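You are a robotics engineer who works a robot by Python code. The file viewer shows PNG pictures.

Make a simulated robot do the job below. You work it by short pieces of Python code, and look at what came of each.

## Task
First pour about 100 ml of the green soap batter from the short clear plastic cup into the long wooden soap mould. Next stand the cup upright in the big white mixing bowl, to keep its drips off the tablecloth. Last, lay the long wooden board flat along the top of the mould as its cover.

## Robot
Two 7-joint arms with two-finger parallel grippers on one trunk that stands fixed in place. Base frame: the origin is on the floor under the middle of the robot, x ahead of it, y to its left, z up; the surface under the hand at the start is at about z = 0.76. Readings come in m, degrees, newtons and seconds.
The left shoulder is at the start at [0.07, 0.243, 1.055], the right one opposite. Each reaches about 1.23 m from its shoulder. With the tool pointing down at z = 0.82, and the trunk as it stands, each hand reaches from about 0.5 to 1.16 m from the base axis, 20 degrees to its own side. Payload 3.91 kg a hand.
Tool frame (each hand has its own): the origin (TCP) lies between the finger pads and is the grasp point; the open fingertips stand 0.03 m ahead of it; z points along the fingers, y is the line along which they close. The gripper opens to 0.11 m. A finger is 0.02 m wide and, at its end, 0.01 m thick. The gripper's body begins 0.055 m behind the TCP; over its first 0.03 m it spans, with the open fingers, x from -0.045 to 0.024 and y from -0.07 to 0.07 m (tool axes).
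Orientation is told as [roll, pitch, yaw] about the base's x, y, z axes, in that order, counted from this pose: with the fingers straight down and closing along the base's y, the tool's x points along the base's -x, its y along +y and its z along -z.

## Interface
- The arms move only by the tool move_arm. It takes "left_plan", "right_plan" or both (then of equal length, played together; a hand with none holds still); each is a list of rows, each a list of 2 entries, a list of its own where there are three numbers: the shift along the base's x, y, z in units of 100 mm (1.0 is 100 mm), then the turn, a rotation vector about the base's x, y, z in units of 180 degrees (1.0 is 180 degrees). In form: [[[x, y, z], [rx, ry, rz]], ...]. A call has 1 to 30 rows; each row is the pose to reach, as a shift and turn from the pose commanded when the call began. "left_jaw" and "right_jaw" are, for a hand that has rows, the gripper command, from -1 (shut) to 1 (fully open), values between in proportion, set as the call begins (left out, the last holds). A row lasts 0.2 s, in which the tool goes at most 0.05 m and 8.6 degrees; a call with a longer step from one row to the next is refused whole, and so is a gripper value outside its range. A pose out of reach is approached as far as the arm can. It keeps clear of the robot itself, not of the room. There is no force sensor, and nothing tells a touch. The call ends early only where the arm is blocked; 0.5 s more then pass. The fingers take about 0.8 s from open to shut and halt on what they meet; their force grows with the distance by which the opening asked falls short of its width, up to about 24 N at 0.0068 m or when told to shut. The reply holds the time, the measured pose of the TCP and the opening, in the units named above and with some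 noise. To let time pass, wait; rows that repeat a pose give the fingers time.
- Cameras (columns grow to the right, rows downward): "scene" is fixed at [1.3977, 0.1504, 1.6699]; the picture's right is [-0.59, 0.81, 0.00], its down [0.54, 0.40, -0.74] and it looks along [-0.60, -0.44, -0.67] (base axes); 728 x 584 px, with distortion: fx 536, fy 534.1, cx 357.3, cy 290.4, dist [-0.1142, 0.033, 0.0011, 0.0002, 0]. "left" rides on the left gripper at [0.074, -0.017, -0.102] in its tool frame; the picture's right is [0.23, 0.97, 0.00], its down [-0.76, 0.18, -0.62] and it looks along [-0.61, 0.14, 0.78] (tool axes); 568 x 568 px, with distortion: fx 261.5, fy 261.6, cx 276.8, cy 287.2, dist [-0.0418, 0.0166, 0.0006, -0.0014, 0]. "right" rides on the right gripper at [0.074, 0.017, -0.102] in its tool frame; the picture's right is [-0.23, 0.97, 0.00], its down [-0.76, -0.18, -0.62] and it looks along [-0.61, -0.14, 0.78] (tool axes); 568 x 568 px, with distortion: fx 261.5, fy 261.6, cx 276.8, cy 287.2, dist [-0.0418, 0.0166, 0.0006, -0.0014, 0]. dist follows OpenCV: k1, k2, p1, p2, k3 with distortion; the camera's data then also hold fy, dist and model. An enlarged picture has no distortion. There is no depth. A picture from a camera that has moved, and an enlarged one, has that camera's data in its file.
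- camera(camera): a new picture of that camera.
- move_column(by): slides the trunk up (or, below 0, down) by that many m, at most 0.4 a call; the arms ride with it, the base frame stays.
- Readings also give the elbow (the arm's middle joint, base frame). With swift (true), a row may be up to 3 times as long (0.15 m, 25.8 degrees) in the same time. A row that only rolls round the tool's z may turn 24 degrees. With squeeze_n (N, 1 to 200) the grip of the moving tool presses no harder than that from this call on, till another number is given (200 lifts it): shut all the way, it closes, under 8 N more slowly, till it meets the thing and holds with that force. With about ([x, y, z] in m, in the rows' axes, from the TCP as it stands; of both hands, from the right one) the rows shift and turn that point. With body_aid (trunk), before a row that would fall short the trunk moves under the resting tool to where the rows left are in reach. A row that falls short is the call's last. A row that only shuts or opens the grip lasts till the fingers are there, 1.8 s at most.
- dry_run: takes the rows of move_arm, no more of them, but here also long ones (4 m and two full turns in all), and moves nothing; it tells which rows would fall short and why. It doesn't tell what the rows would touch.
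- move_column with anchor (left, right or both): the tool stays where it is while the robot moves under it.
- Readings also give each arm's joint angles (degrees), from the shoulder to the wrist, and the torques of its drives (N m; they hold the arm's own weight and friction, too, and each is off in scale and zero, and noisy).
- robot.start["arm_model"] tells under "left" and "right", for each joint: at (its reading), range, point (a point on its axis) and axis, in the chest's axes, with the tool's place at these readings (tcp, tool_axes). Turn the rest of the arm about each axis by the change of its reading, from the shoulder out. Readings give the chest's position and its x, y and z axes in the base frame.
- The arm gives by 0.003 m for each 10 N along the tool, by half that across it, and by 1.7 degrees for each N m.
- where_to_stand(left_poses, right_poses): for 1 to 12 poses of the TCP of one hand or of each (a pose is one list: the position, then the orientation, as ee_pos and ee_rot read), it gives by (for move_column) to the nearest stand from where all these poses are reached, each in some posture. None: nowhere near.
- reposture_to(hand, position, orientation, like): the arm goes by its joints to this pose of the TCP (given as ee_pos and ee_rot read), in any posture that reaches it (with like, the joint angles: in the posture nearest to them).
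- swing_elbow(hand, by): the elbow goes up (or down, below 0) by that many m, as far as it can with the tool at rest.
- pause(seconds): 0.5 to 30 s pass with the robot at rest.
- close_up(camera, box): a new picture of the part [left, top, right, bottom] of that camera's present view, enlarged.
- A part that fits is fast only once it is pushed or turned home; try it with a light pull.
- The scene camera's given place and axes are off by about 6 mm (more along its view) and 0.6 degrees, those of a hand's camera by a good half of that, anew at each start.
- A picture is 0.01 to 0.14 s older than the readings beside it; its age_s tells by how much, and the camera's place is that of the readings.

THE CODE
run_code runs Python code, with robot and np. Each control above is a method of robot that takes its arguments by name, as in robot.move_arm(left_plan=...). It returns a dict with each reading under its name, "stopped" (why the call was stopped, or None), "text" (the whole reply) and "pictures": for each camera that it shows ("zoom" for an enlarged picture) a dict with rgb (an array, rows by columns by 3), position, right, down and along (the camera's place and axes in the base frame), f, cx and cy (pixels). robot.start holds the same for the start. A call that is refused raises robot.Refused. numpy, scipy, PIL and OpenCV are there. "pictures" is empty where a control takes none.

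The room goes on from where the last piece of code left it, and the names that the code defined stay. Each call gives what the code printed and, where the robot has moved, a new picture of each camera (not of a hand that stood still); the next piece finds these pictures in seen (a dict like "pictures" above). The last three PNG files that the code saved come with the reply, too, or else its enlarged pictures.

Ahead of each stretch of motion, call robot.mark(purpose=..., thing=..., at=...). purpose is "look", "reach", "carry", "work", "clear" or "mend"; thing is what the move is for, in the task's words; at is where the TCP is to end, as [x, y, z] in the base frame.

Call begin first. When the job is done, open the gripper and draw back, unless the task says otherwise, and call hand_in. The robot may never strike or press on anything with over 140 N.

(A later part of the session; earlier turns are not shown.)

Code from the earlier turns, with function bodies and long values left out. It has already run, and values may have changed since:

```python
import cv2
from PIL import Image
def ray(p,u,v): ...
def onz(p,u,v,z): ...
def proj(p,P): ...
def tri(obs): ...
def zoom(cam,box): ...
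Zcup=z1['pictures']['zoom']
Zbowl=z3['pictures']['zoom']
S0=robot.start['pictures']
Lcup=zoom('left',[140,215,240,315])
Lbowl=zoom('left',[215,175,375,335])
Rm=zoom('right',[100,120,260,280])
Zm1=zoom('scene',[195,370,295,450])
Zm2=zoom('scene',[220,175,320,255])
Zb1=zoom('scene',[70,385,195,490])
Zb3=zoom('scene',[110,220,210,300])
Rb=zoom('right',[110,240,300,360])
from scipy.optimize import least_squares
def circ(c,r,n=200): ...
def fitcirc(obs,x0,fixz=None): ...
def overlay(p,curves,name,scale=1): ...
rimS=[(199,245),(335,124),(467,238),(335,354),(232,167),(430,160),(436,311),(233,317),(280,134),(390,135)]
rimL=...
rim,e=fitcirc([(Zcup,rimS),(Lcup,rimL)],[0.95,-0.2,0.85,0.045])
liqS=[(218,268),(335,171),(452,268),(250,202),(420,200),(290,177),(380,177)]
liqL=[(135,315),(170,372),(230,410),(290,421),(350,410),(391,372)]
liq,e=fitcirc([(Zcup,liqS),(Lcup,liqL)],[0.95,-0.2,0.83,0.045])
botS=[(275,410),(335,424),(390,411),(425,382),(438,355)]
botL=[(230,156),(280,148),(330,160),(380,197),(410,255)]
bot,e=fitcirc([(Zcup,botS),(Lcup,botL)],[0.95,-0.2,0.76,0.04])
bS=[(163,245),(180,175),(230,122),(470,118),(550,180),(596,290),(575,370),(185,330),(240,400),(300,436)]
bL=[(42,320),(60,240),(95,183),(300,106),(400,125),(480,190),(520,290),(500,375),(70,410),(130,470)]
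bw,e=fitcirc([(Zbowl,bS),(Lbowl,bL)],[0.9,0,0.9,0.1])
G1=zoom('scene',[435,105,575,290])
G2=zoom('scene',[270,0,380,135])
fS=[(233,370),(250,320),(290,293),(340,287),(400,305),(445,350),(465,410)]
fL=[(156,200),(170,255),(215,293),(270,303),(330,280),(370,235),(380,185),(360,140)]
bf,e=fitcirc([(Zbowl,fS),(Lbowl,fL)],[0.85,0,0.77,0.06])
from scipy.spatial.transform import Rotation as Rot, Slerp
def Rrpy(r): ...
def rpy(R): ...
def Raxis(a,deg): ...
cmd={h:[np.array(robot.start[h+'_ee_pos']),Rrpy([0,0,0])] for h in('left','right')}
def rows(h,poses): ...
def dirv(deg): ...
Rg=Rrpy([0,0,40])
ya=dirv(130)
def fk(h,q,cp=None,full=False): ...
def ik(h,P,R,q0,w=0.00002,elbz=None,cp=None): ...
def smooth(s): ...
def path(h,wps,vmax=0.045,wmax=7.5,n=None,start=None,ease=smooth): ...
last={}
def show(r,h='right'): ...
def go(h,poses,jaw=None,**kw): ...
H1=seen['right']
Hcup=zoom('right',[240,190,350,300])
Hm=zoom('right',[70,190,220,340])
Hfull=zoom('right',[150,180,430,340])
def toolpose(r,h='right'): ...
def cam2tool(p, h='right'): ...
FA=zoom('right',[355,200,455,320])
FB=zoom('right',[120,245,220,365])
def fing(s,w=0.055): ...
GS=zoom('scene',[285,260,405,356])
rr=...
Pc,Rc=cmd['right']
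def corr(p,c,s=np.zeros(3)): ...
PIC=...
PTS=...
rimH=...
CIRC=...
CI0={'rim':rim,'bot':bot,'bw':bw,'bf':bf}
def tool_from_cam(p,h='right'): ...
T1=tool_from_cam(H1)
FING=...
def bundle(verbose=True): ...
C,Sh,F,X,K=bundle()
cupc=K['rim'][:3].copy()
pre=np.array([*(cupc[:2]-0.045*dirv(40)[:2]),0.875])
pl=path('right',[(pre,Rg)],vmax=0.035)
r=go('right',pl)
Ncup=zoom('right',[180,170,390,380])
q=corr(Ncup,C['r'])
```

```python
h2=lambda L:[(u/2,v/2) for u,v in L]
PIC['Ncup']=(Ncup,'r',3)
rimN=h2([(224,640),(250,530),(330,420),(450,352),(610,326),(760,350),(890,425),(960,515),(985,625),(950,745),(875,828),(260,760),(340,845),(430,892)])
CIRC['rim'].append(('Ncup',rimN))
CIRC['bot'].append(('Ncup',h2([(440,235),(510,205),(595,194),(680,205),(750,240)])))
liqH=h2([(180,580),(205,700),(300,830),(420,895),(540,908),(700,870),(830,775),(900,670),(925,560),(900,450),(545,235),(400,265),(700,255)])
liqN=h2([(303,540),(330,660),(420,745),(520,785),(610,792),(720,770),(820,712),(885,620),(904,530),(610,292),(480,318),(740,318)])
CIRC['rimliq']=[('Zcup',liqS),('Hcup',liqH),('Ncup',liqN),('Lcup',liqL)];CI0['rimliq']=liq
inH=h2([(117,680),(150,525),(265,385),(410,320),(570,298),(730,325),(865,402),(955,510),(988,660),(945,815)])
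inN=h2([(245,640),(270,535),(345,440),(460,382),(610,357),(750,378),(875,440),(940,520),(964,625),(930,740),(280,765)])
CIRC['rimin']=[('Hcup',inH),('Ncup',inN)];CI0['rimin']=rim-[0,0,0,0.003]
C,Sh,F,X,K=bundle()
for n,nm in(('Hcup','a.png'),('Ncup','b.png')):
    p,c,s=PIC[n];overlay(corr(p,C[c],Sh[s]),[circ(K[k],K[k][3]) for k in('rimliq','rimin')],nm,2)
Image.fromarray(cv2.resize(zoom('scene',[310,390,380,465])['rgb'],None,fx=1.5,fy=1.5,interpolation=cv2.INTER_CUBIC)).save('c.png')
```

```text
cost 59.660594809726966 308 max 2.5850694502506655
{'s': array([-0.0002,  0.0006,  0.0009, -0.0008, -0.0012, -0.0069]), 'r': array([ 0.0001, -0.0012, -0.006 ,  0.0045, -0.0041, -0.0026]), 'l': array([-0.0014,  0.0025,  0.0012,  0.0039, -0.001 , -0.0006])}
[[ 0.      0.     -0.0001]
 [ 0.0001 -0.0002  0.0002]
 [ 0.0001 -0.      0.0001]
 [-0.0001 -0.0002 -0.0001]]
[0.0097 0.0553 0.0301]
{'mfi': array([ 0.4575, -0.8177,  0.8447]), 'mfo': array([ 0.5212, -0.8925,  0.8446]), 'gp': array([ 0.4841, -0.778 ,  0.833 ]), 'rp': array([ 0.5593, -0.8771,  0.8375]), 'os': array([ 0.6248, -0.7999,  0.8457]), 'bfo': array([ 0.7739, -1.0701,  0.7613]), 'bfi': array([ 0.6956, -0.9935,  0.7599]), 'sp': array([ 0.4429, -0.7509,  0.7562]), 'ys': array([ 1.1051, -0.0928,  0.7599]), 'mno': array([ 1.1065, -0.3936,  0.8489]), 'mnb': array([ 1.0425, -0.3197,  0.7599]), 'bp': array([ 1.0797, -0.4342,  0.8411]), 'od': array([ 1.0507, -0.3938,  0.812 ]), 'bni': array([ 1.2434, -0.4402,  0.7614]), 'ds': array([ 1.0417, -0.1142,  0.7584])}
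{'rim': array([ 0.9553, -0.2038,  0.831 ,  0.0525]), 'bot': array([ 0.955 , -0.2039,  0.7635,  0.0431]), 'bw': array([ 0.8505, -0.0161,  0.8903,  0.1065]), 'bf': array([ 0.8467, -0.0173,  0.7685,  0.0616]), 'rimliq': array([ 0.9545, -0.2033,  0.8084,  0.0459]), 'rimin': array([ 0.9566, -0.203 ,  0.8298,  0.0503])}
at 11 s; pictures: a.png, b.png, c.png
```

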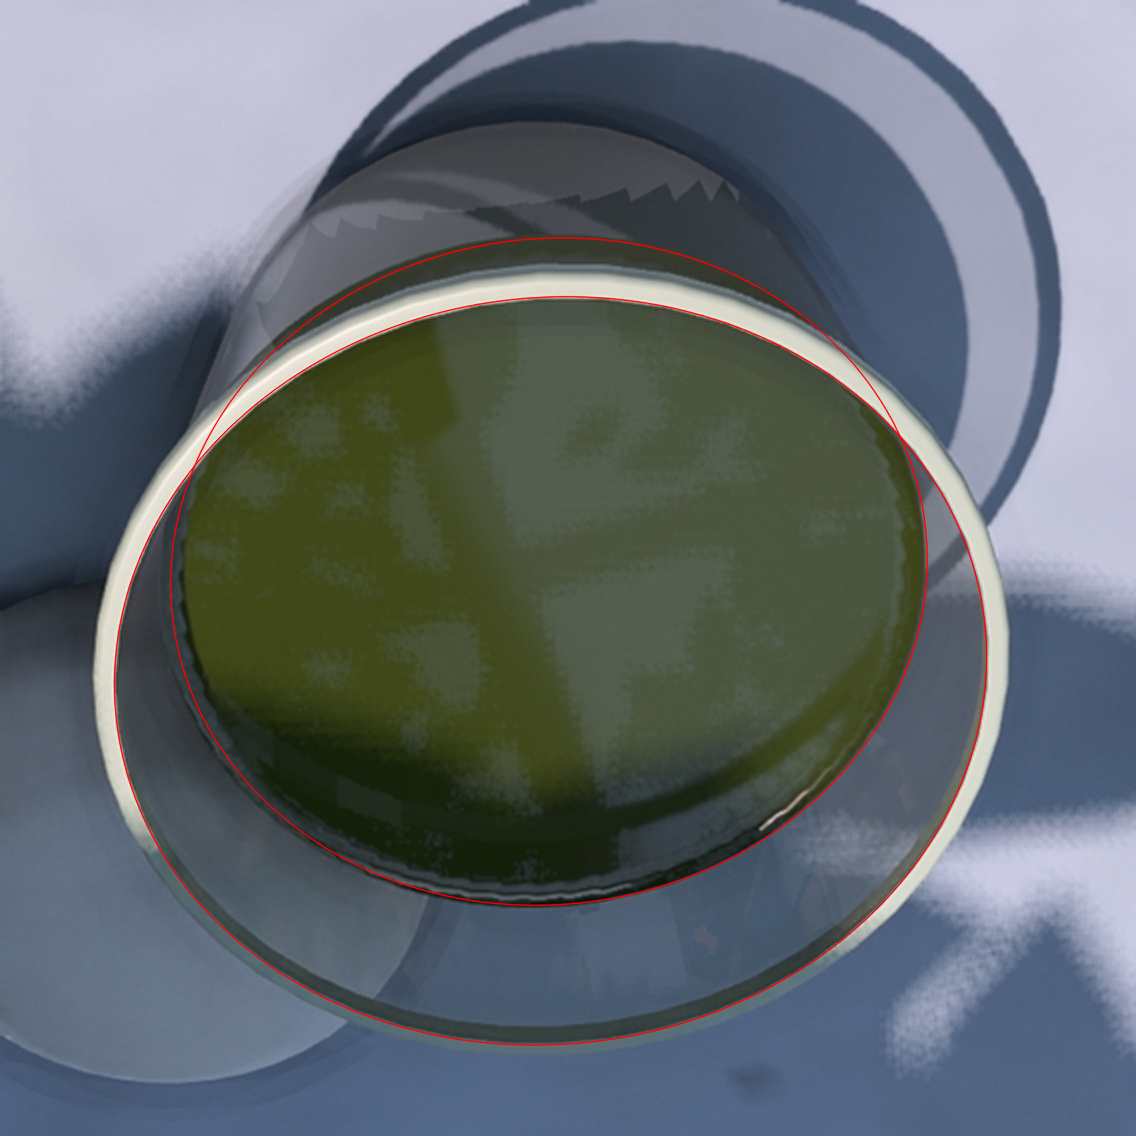

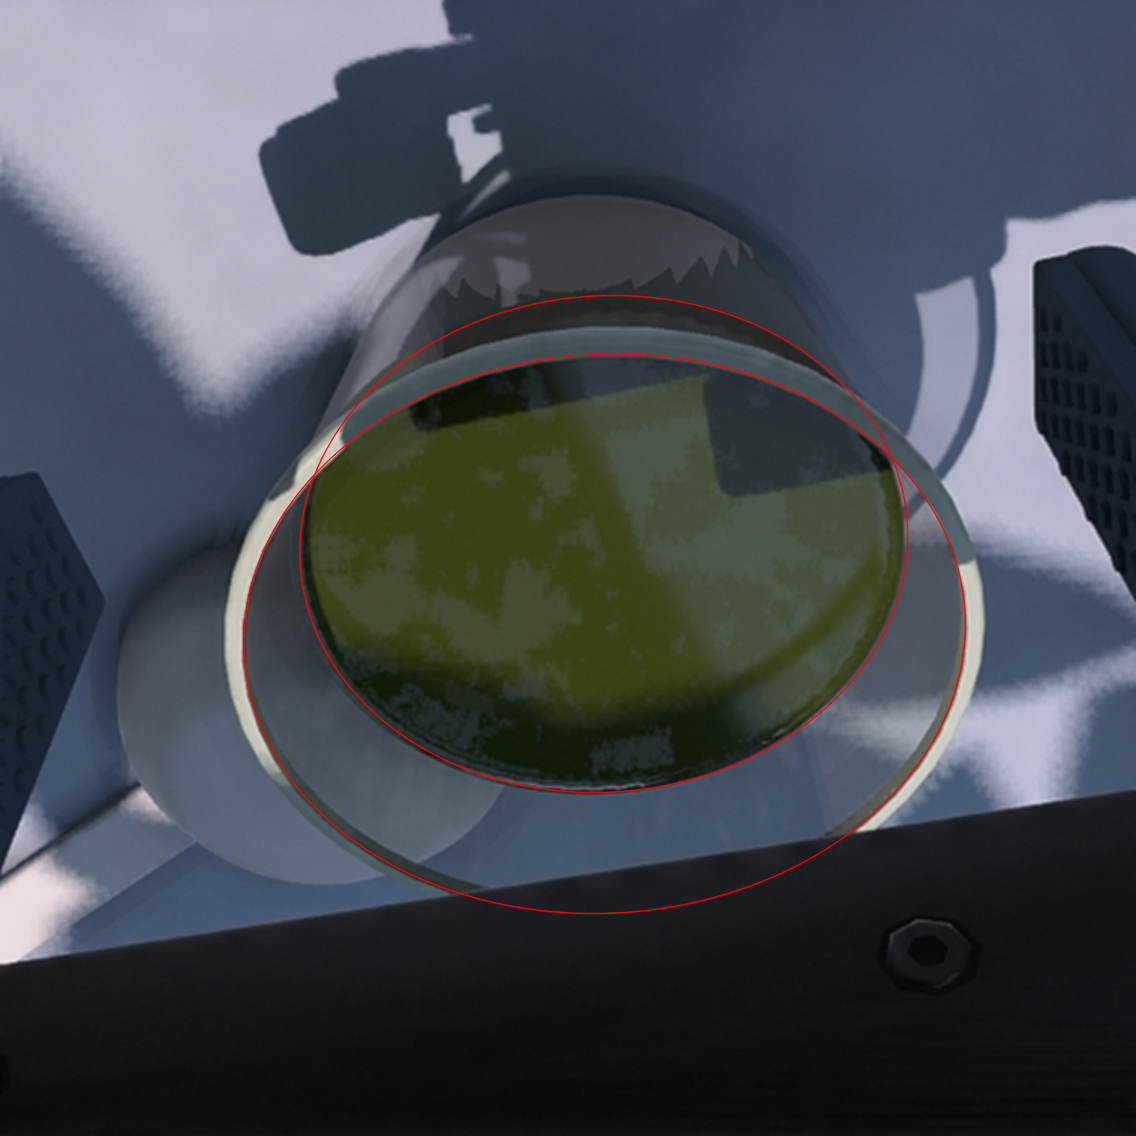

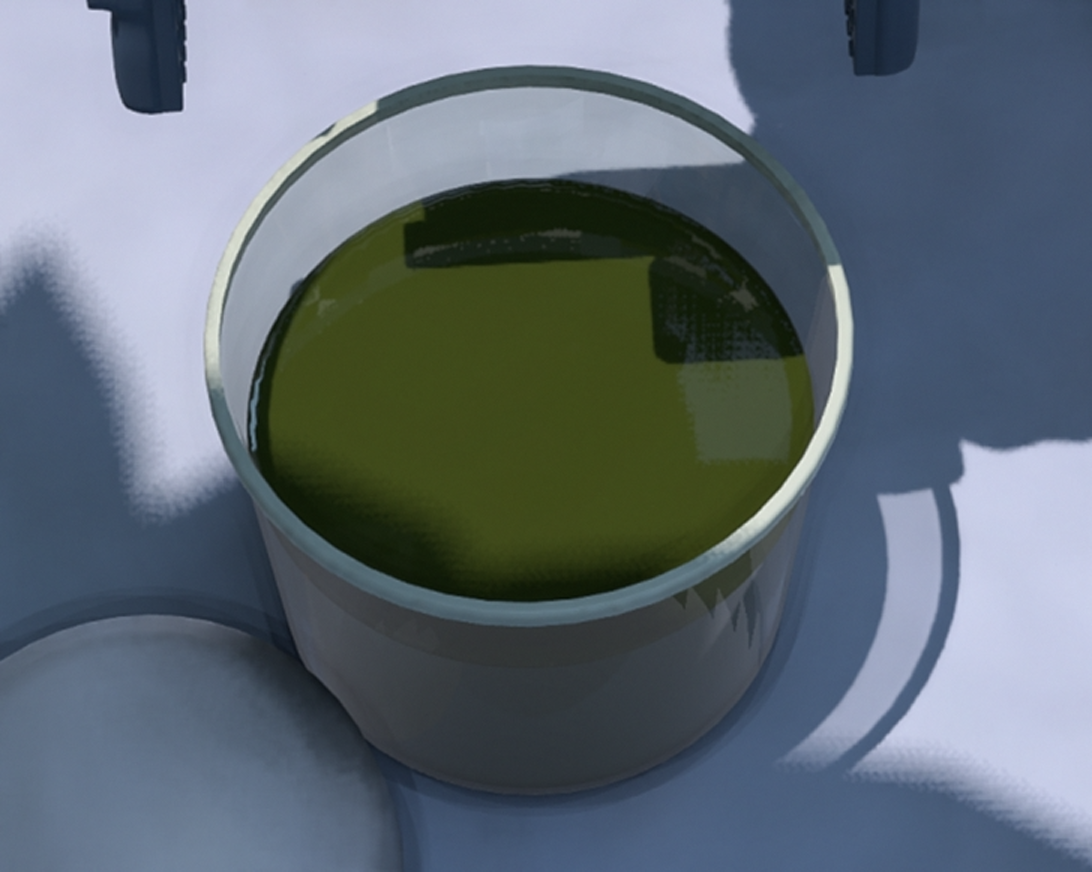

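```python
cupc=np.array([0.9556,-0.2036,0.831])
gp=np.array([cupc[0],cupc[1],0.826])
mid=np.array([*(cupc[:2]-0.022*dirv(40)[:2]),0.843])
pl=path('right',[(mid,Rg),(gp,Rg)],vmax=0.018)
print(len(pl))
r=go('right',pl)
Gcup0=zoom('right',[150,120,420,390])
r=go('right',[(gp,Rg)],jaw=-1,squeeze_n=20)
Gcup=zoom('right',[150,120,420,390])
q=corr(Gcup,C['r'])
overlay(q,[circ(K[k],K[k][3]) for k in('rim','rimliq','bot')],'a.png',2)
Image.fromarray(zoom('scene',[295,370,395,465])['rgb']).save('b.png')
```

```text
6
t 12.3 stopped None pos [0.9558, -0.2031, 0.8262] rot [0.1, 0.2, 39.9] w 0.1101 q [88.1, 32.8, -90.0, 73.9, 88.5, -88.2, 1.2] elbow [0.5453, -0.5044, 1.0408] chest [0.0106, 0.0003, 1.055]
   cmd [ 0.9556 -0.2036  0.826 ] [ 0.  0. 40.] tau [54.75, 0.33, 18.83, 0.85, -0.09, 0.3, 0.3]
t 13.7 stopped None pos [0.956, -0.2029, 0.8265] rot [-0.1, 0.1, 39.9] w 0.0975 q [88.1, 32.8, -90.0, 73.9, 88.3, -88.1, 1.2] elbow [0.5453, -0.5044, 1.0408] chest [0.0102, 0.0002, 1.055]
   cmd [ 0.9556 -0.2036  0.826 ] [ 0.  0. 40.] tau [52.39, -0.22, 18.55, 0.66, 0.06, 0.21, -0.12]
at 14 s; pictures: scene, right, a.png, b.png
```

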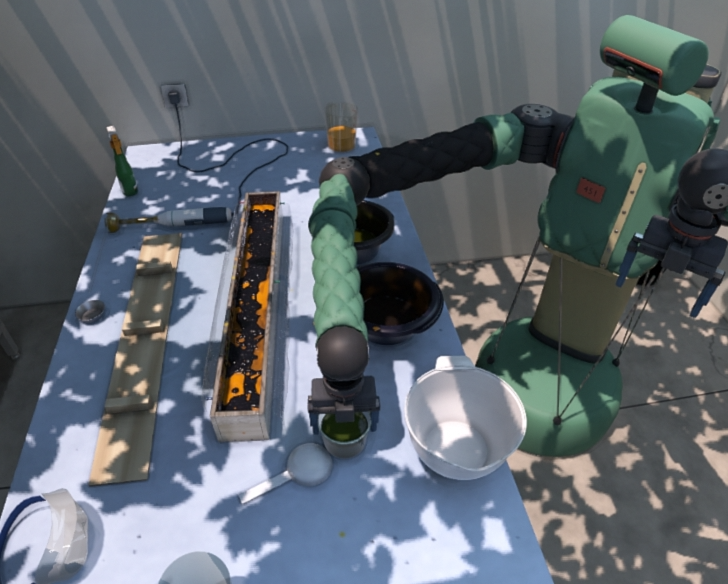

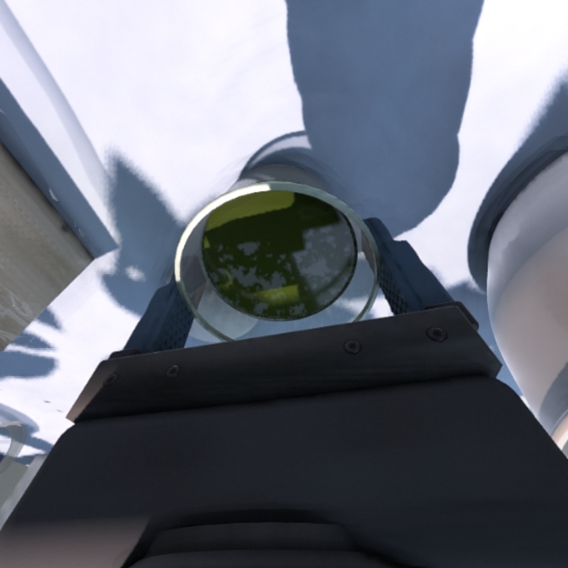

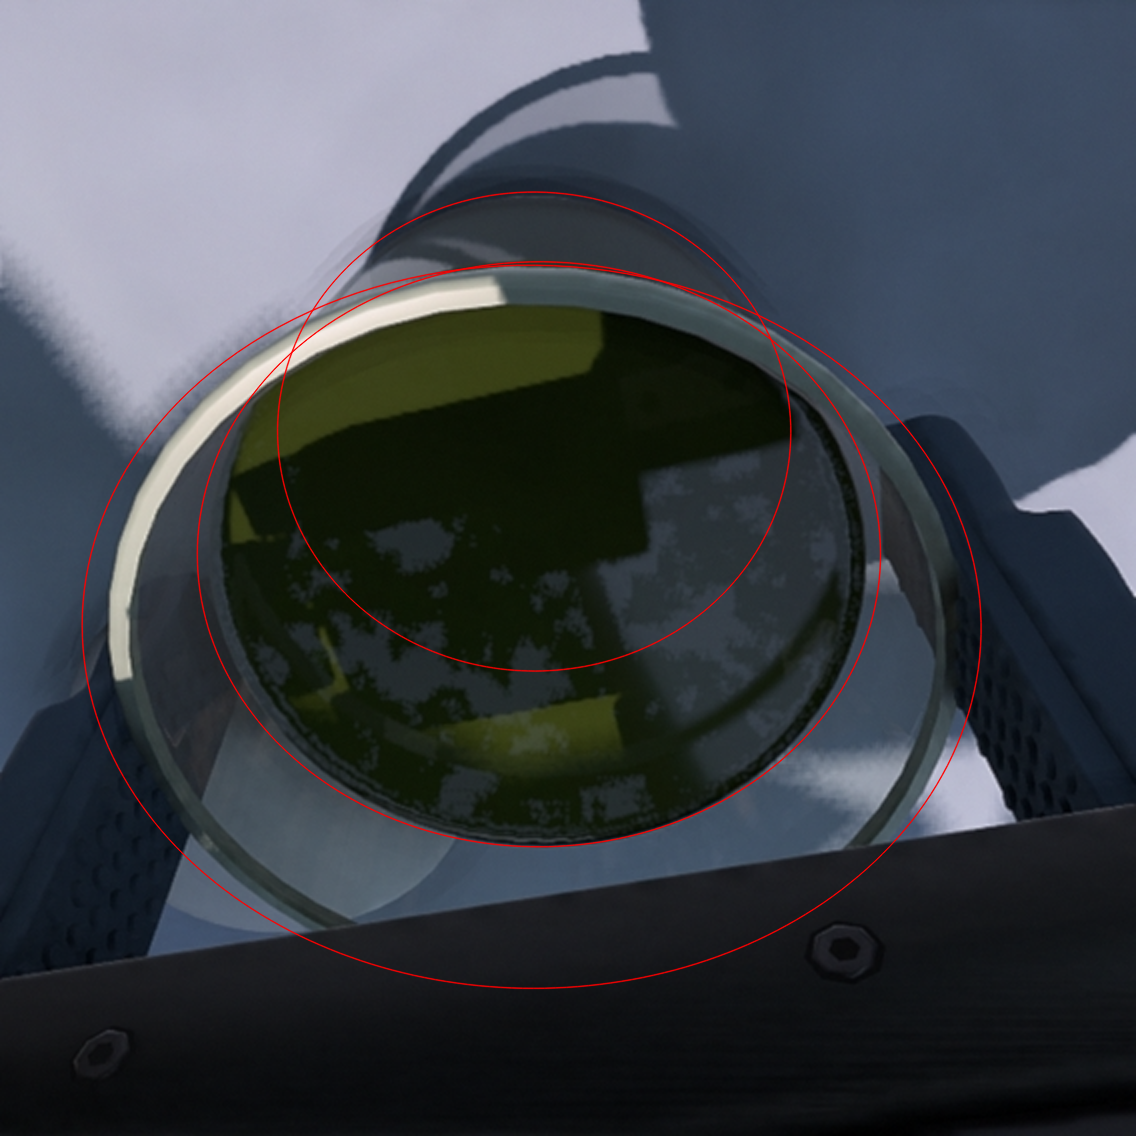

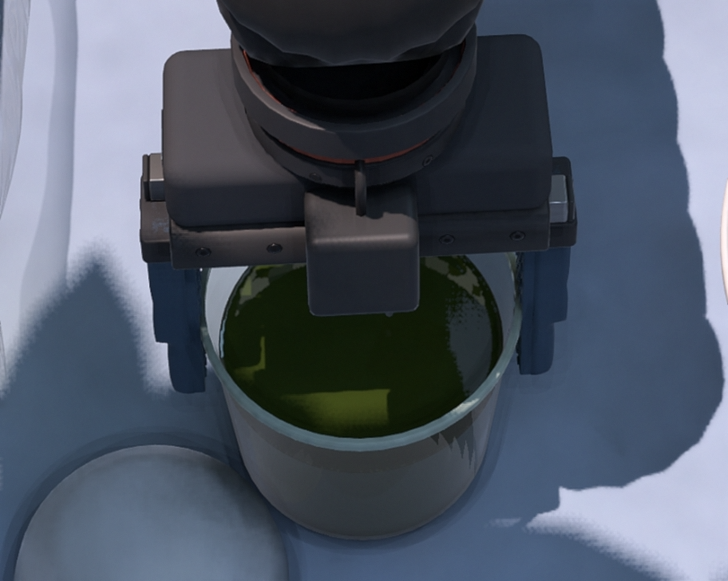

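```python
q=corr(Gcup0,C['r'])
overlay(q,[circ(K[k],K[k][3]) for k in('rim','rimliq','bot')],'a.png',2)
G2c=zoom('right',[150,120,420,390])
def bright(p,g=0.55,s=2): 
    im=(255*(p['rgb']/255.)**g).astype(np.uint8);return cv2.resize(im,None,fx=s,fy=s,interpolation=cv2.INTER_CUBIC)
Image.fromarray(bright(G2c)).save('b.png')
print(last['r']['text'])
```

```text
time_s: 13.7
left_ee_pos: [0.6205, 0.184, 1.1285]
left_ee_rot: [0.1, 0.1, 0.1]
left_width: 0.1097
left_joint angles: [110.8, 49.3, -82.7, 117.4, -67.3, 103.6, -108.3]
left_joint torques: [50.62, -9.77, 19.9, -4.37, -0.11, 0.21, 0.05]
left_elbow: [0.4232, 0.6308, 1.1952]
right_ee_pos: [0.956, -0.2029, 0.8265]
right_ee_rot: [-0.1, 0.1, 39.9]
right_width: 0.0975
right_joint angles: [88.1, 32.8, -90.0, 73.9, 88.3, -88.1, 1.2]
right_joint torques: [52.39, -0.22, 18.55, 0.66, 0.06, 0.21, -0.12]
right_elbow: [0.5453, -0.5044, 1.0408]
right joints allow a turn about the tool's z of: [170.0, -170.0]
trunk travel left (down, up): [-0.5, 0.44]
chest position: [0.0102, 0.0002, 1.055]
chest axes: [[0.9999, 0.0001, -0.0102], [-0.0002, 1.0, -0.0006], [0.0102, 0.0006, 0.9999]]
at 14 s; pictures: a.png, b.png
```

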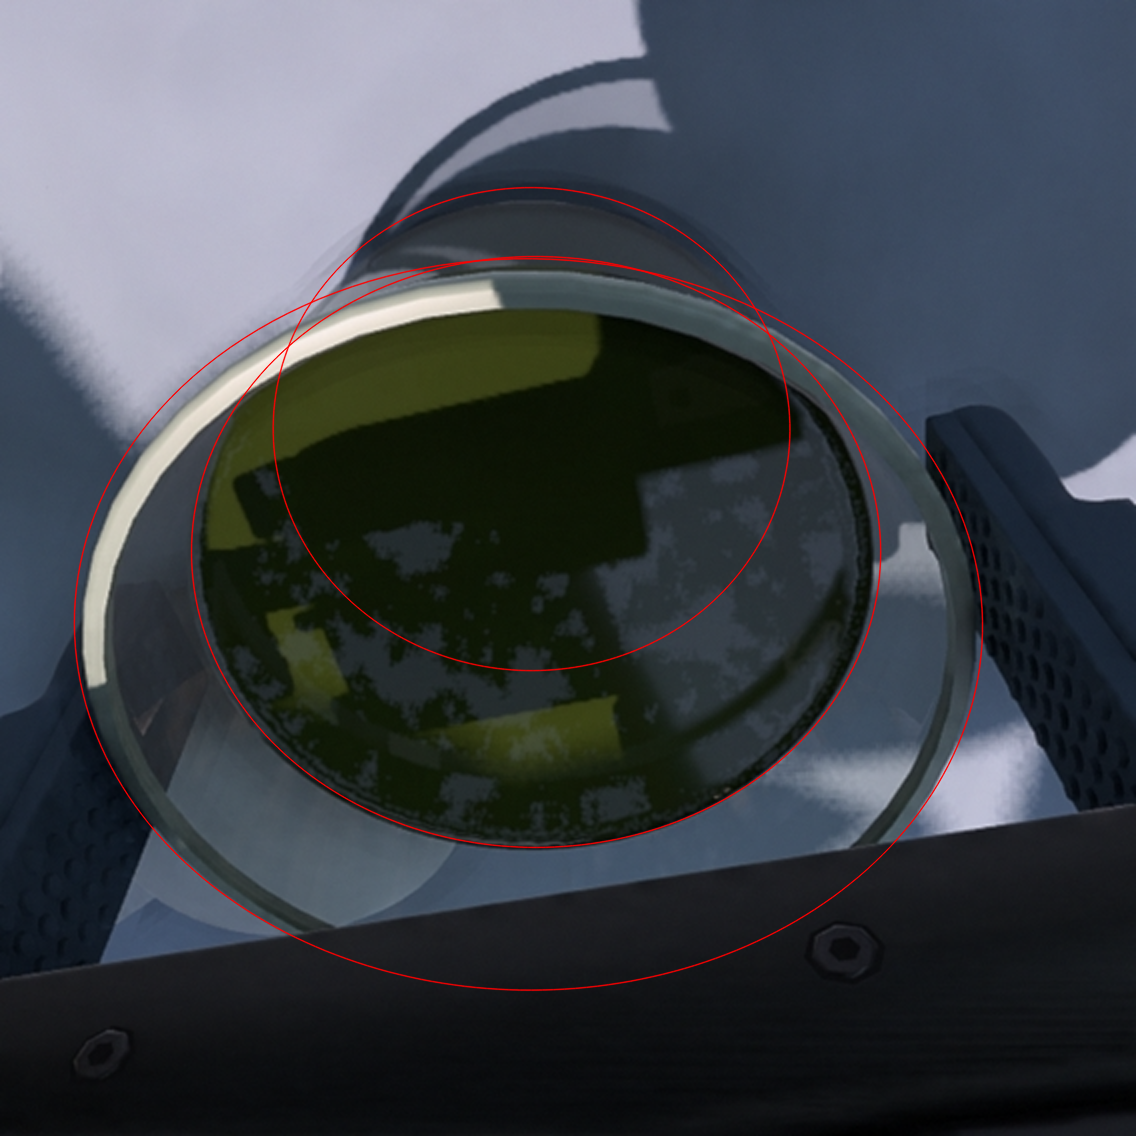

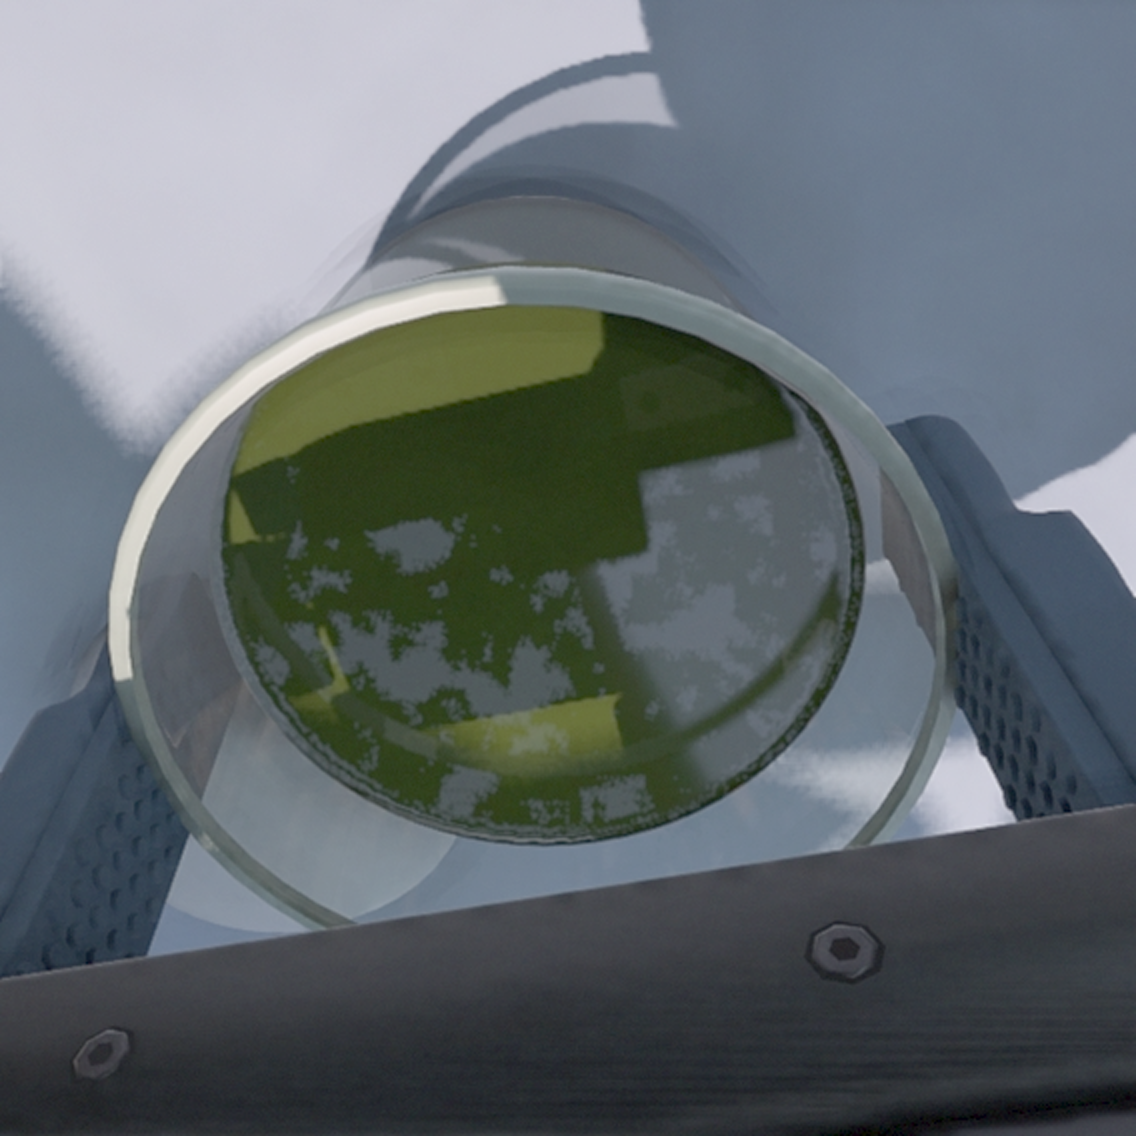

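```python
def vol(level,th,rtop=0.0503,slope=0.125,H=0.069):
    # volume under the plane; level = height of plane on the axis, from rim top (negative below); th tilt in deg
    z=(np.arange(400)+0.5)/400*-H;r_=rtop+slope*z
    if abs(th)<1e-6: return float(np.sum(np.pi*r_**2*np.clip((level-z)/(H/400)+0.5,0,1))*H/400*1e6)
    x0=np.clip((z-level)/np.tan(np.radians(th))/r_,-1,1)
    return float(np.sum(r_**2*(np.arccos(x0)-x0*np.sqrt(1-x0**2)))*H/400*1e6)
for rt in (0.0503,0.0488):
    V0=vol(-0.0238,0,rt);print('rtop',rt,'V0',V0,[(t,round(V0-vol(-rt*np.tan(np.radians(t)),t,rt))) for t in (24,26,28,32,35,36,37,38,39,40,41,42,44)])
mn=(X['mno'][:2]+X['mnb'][:2])/2;mf=(X['mfo'][:2]+X['mfi'][:2])/2
mu=(mn-mf)/np.linalg.norm(mn-mf);print(mn,mf,np.degrees(np.arctan2(mu[1],mu[0])),np.linalg.norm(mn-mf))
lipxy=mn-0.17*mu
lipT=np.array([0.0525,0,-0.006])
def pourpose(th,extra=0):
    R=Raxis(ya,-th)@Rg;t=np.radians(th)
    lip=np.array([*lipxy,0.864+0.072*np.cos(t)-0.0105*np.sin(t)+extra])
    return lip-R@lipT,R
P18,R18=pourpose(18)
P0,_=pourpose(0)
w=[(gp+[0,0,0.05],Rg),(np.array([*(gp[:2]+0.18*(P0[:2]-gp[:2])),0.932]),Rg),(np.array([*(gp[:2]+0.6*(P0[:2]-gp[:2])),0.947]),Raxis(ya,-3)@Rg),(P18,R18)]
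pl=path('right',w,vmax=0.032,wmax=3.5)
for p,R in pl: print(p,np.round(np.degrees(np.arccos(-R[2,2])),1))
print(robot.dry_run(right_plan=rows('right',pl+[pourpose(30),pourpose(42)]))['text'])
```

```text
rtop 0.0503 V0 281.573235738841 [(24, -14), (26, 0), (28, 15), (32, 45), (35, 69), (36, 77), (37, 85), (38, 93), (39, 101), (40, 109), (41, 117), (42, 125), (44, 140)]
rtop 0.0488 V0 262.93573682809136 [(24, -18), (26, -5), (28, 9), (32, 36), (35, 58), (36, 65), (37, 73), (38, 81), (39, 88), (40, 96), (41, 103), (42, 111), (44, 125)]
[ 1.0745 -0.3566] [ 0.4894 -0.8551] 40.42599282649988 0.7687088434498803
[ 0.9556 -0.2036  0.8291] 0.0
[ 0.9556 -0.2036  0.8377] 0.0
[ 0.9556 -0.2036  0.8509] 0.0
[ 0.9556 -0.2036  0.8674] 0.0
[ 0.9558 -0.2053  0.8862] 0.0
[ 0.9574 -0.2172  0.9086] 0.0
[ 0.9599 -0.2367  0.9277] 0.0
[ 0.9627 -0.2583  0.9361] 0.1
[ 0.9664 -0.2864  0.9419] 0.8
[ 0.9703 -0.3165  0.9457] 1.8
[ 0.9736 -0.3423  0.947 ] 3.1
[ 0.9762 -0.3633  0.9469] 4.7
[ 0.9785 -0.382   0.9466] 7.0
[ 0.9805 -0.398   0.9458] 9.5
[ 0.9821 -0.411   0.9445] 12.1
[ 0.9833 -0.4209  0.9429] 14.4
[ 0.9841 -0.428   0.9414] 16.3
[ 0.9846 -0.4322  0.9402] 17.6
[ 0.9848 -0.4336  0.9397] 18.0
every row is in reach
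at 14 s; pictures: scene
```

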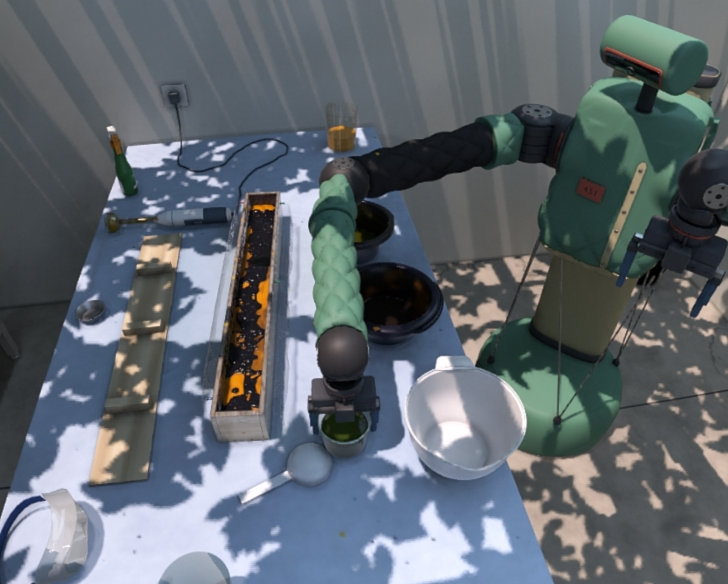

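```python
robot.mark(purpose='carry',thing='short clear plastic cup',at=list(map(float,P18)))
r=go('right',pl)
A18=zoom('right',[150,120,420,390])
Image.fromarray(bright(A18,0.7)).save('a.png')
S18=zoom('scene',[190,270,310,420]);Image.fromarray(bright(S18,0.8,1.5)).save('b.png')
```

```text
t 18.5 stopped None pos [0.9841, -0.4338, 0.9397] rot [0.0, -18.1, 40.1] w 0.0001 q [91.7, 48.5, -83.7, 70.7, 93.8, -79.8, -18.1] elbow [0.4549, -0.6224, 1.0646] chest [0.0101, -0.0016, 1.0504]
   cmd [ 0.9848 -0.4336  0.9397] [  0. -18.  40.] tau [49.23, -2.66, 19.29, 1.3, 0.03, 0.34, 0.08]
at 19 s; pictures: scene, right, a.png, b.png
```

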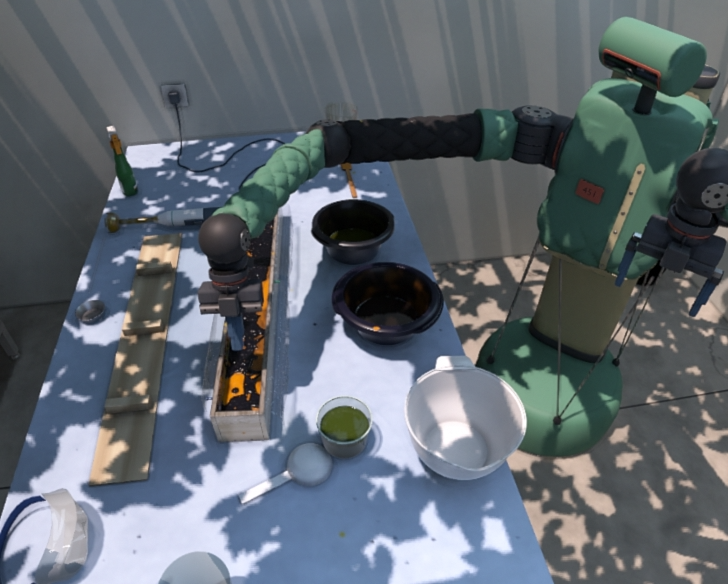

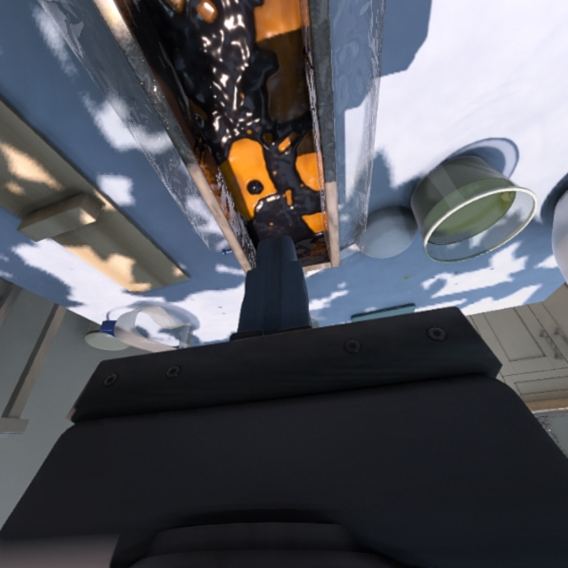

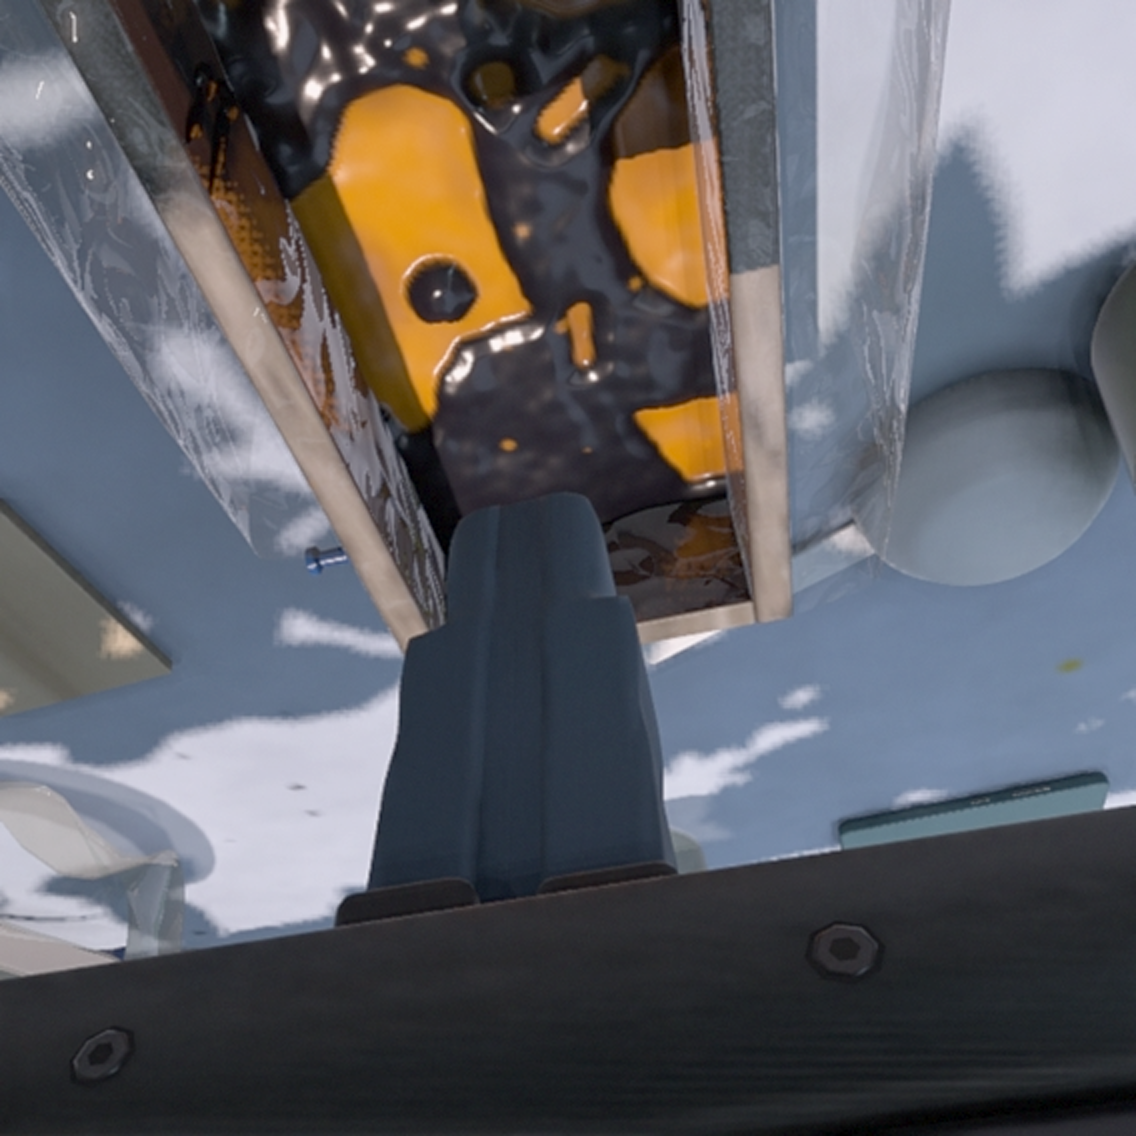

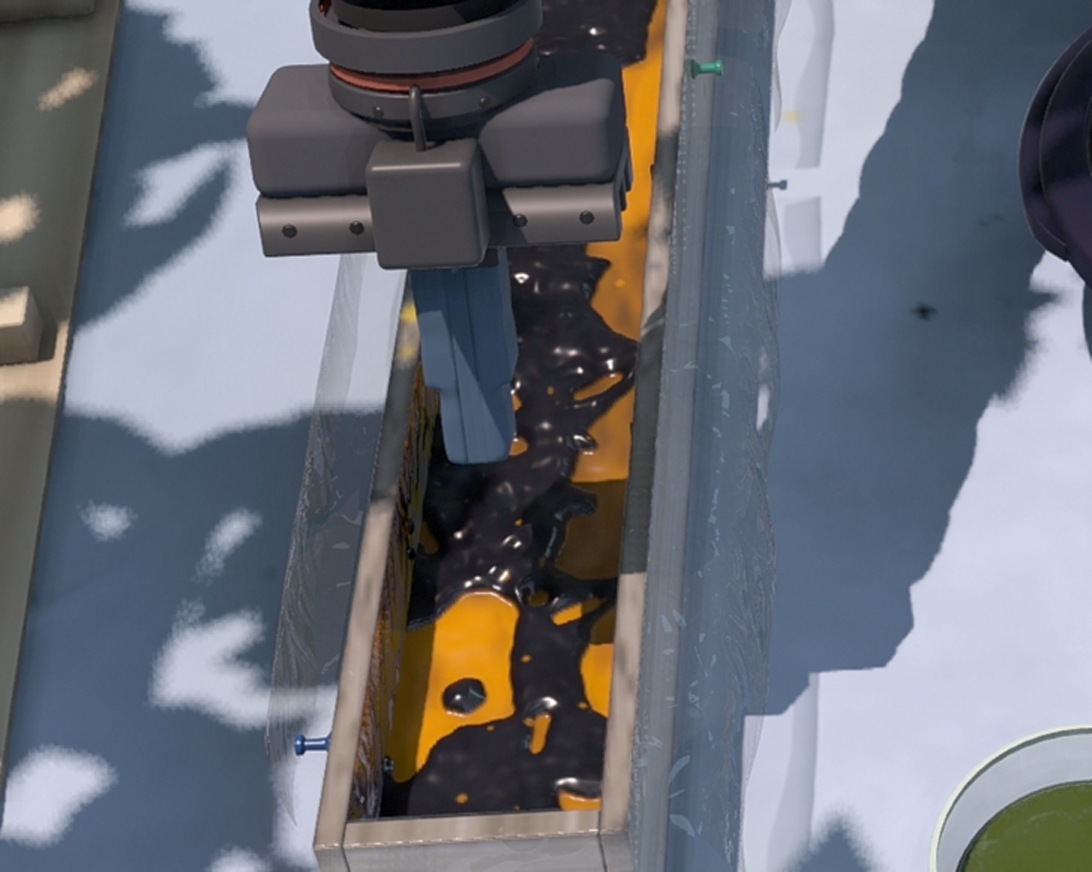

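```python
Zcup2=zoom('scene',[290,370,410,490])
q=corr(Zcup2,C['s'])
overlay(q,[circ(K[k],K[k][3]) for k in('rim','rimliq','bot')],'a.png',2)
Sd=zoom('right',[395,125,555,285])
overlay(corr(Sd,C['r']),[circ(K[k],K[k][3]) for k in('rim','rimliq','bot')],'b.png',2)
Image.fromarray(bright(Sd,0.8)).save('c.png')
print(last['r']['text'])
```

```text
time_s: 18.5
left_ee_pos: [0.6194, 0.1819, 1.1299]
left_ee_rot: [0.1, 0.1, 0.1]
left_width: 0.1097
left_joint angles: [111.1, 49.2, -82.7, 117.1, -67.0, 103.8, -108.4]
left_joint torques: [52.79, -4.75, 20.12, -4.24, -0.13, 0.07, -0.08]
left_elbow: [0.4241, 0.6288, 1.1938]
right_ee_pos: [0.9841, -0.4338, 0.9397]
right_ee_rot: [0.0, -18.1, 40.1]
right_width: 0.0001
right_joint angles: [91.7, 48.5, -83.7, 70.7, 93.8, -79.8, -18.1]
right_joint torques: [49.23, -2.66, 19.29, 1.3, 0.03, 0.34, 0.08]
right_elbow: [0.4549, -0.6224, 1.0646]
right joints allow a turn about the tool's z of: [190.0, -150.0]
trunk travel left (down, up): [-0.5, 0.44]
chest position: [0.0101, -0.0016, 1.0504]
chest axes: [[1.0, -0.0001, -0.01], [0.0001, 1.0, 0.0009], [0.01, -0.0009, 0.9999]]
at 19 s; pictures: a.png, b.png, c.png
```

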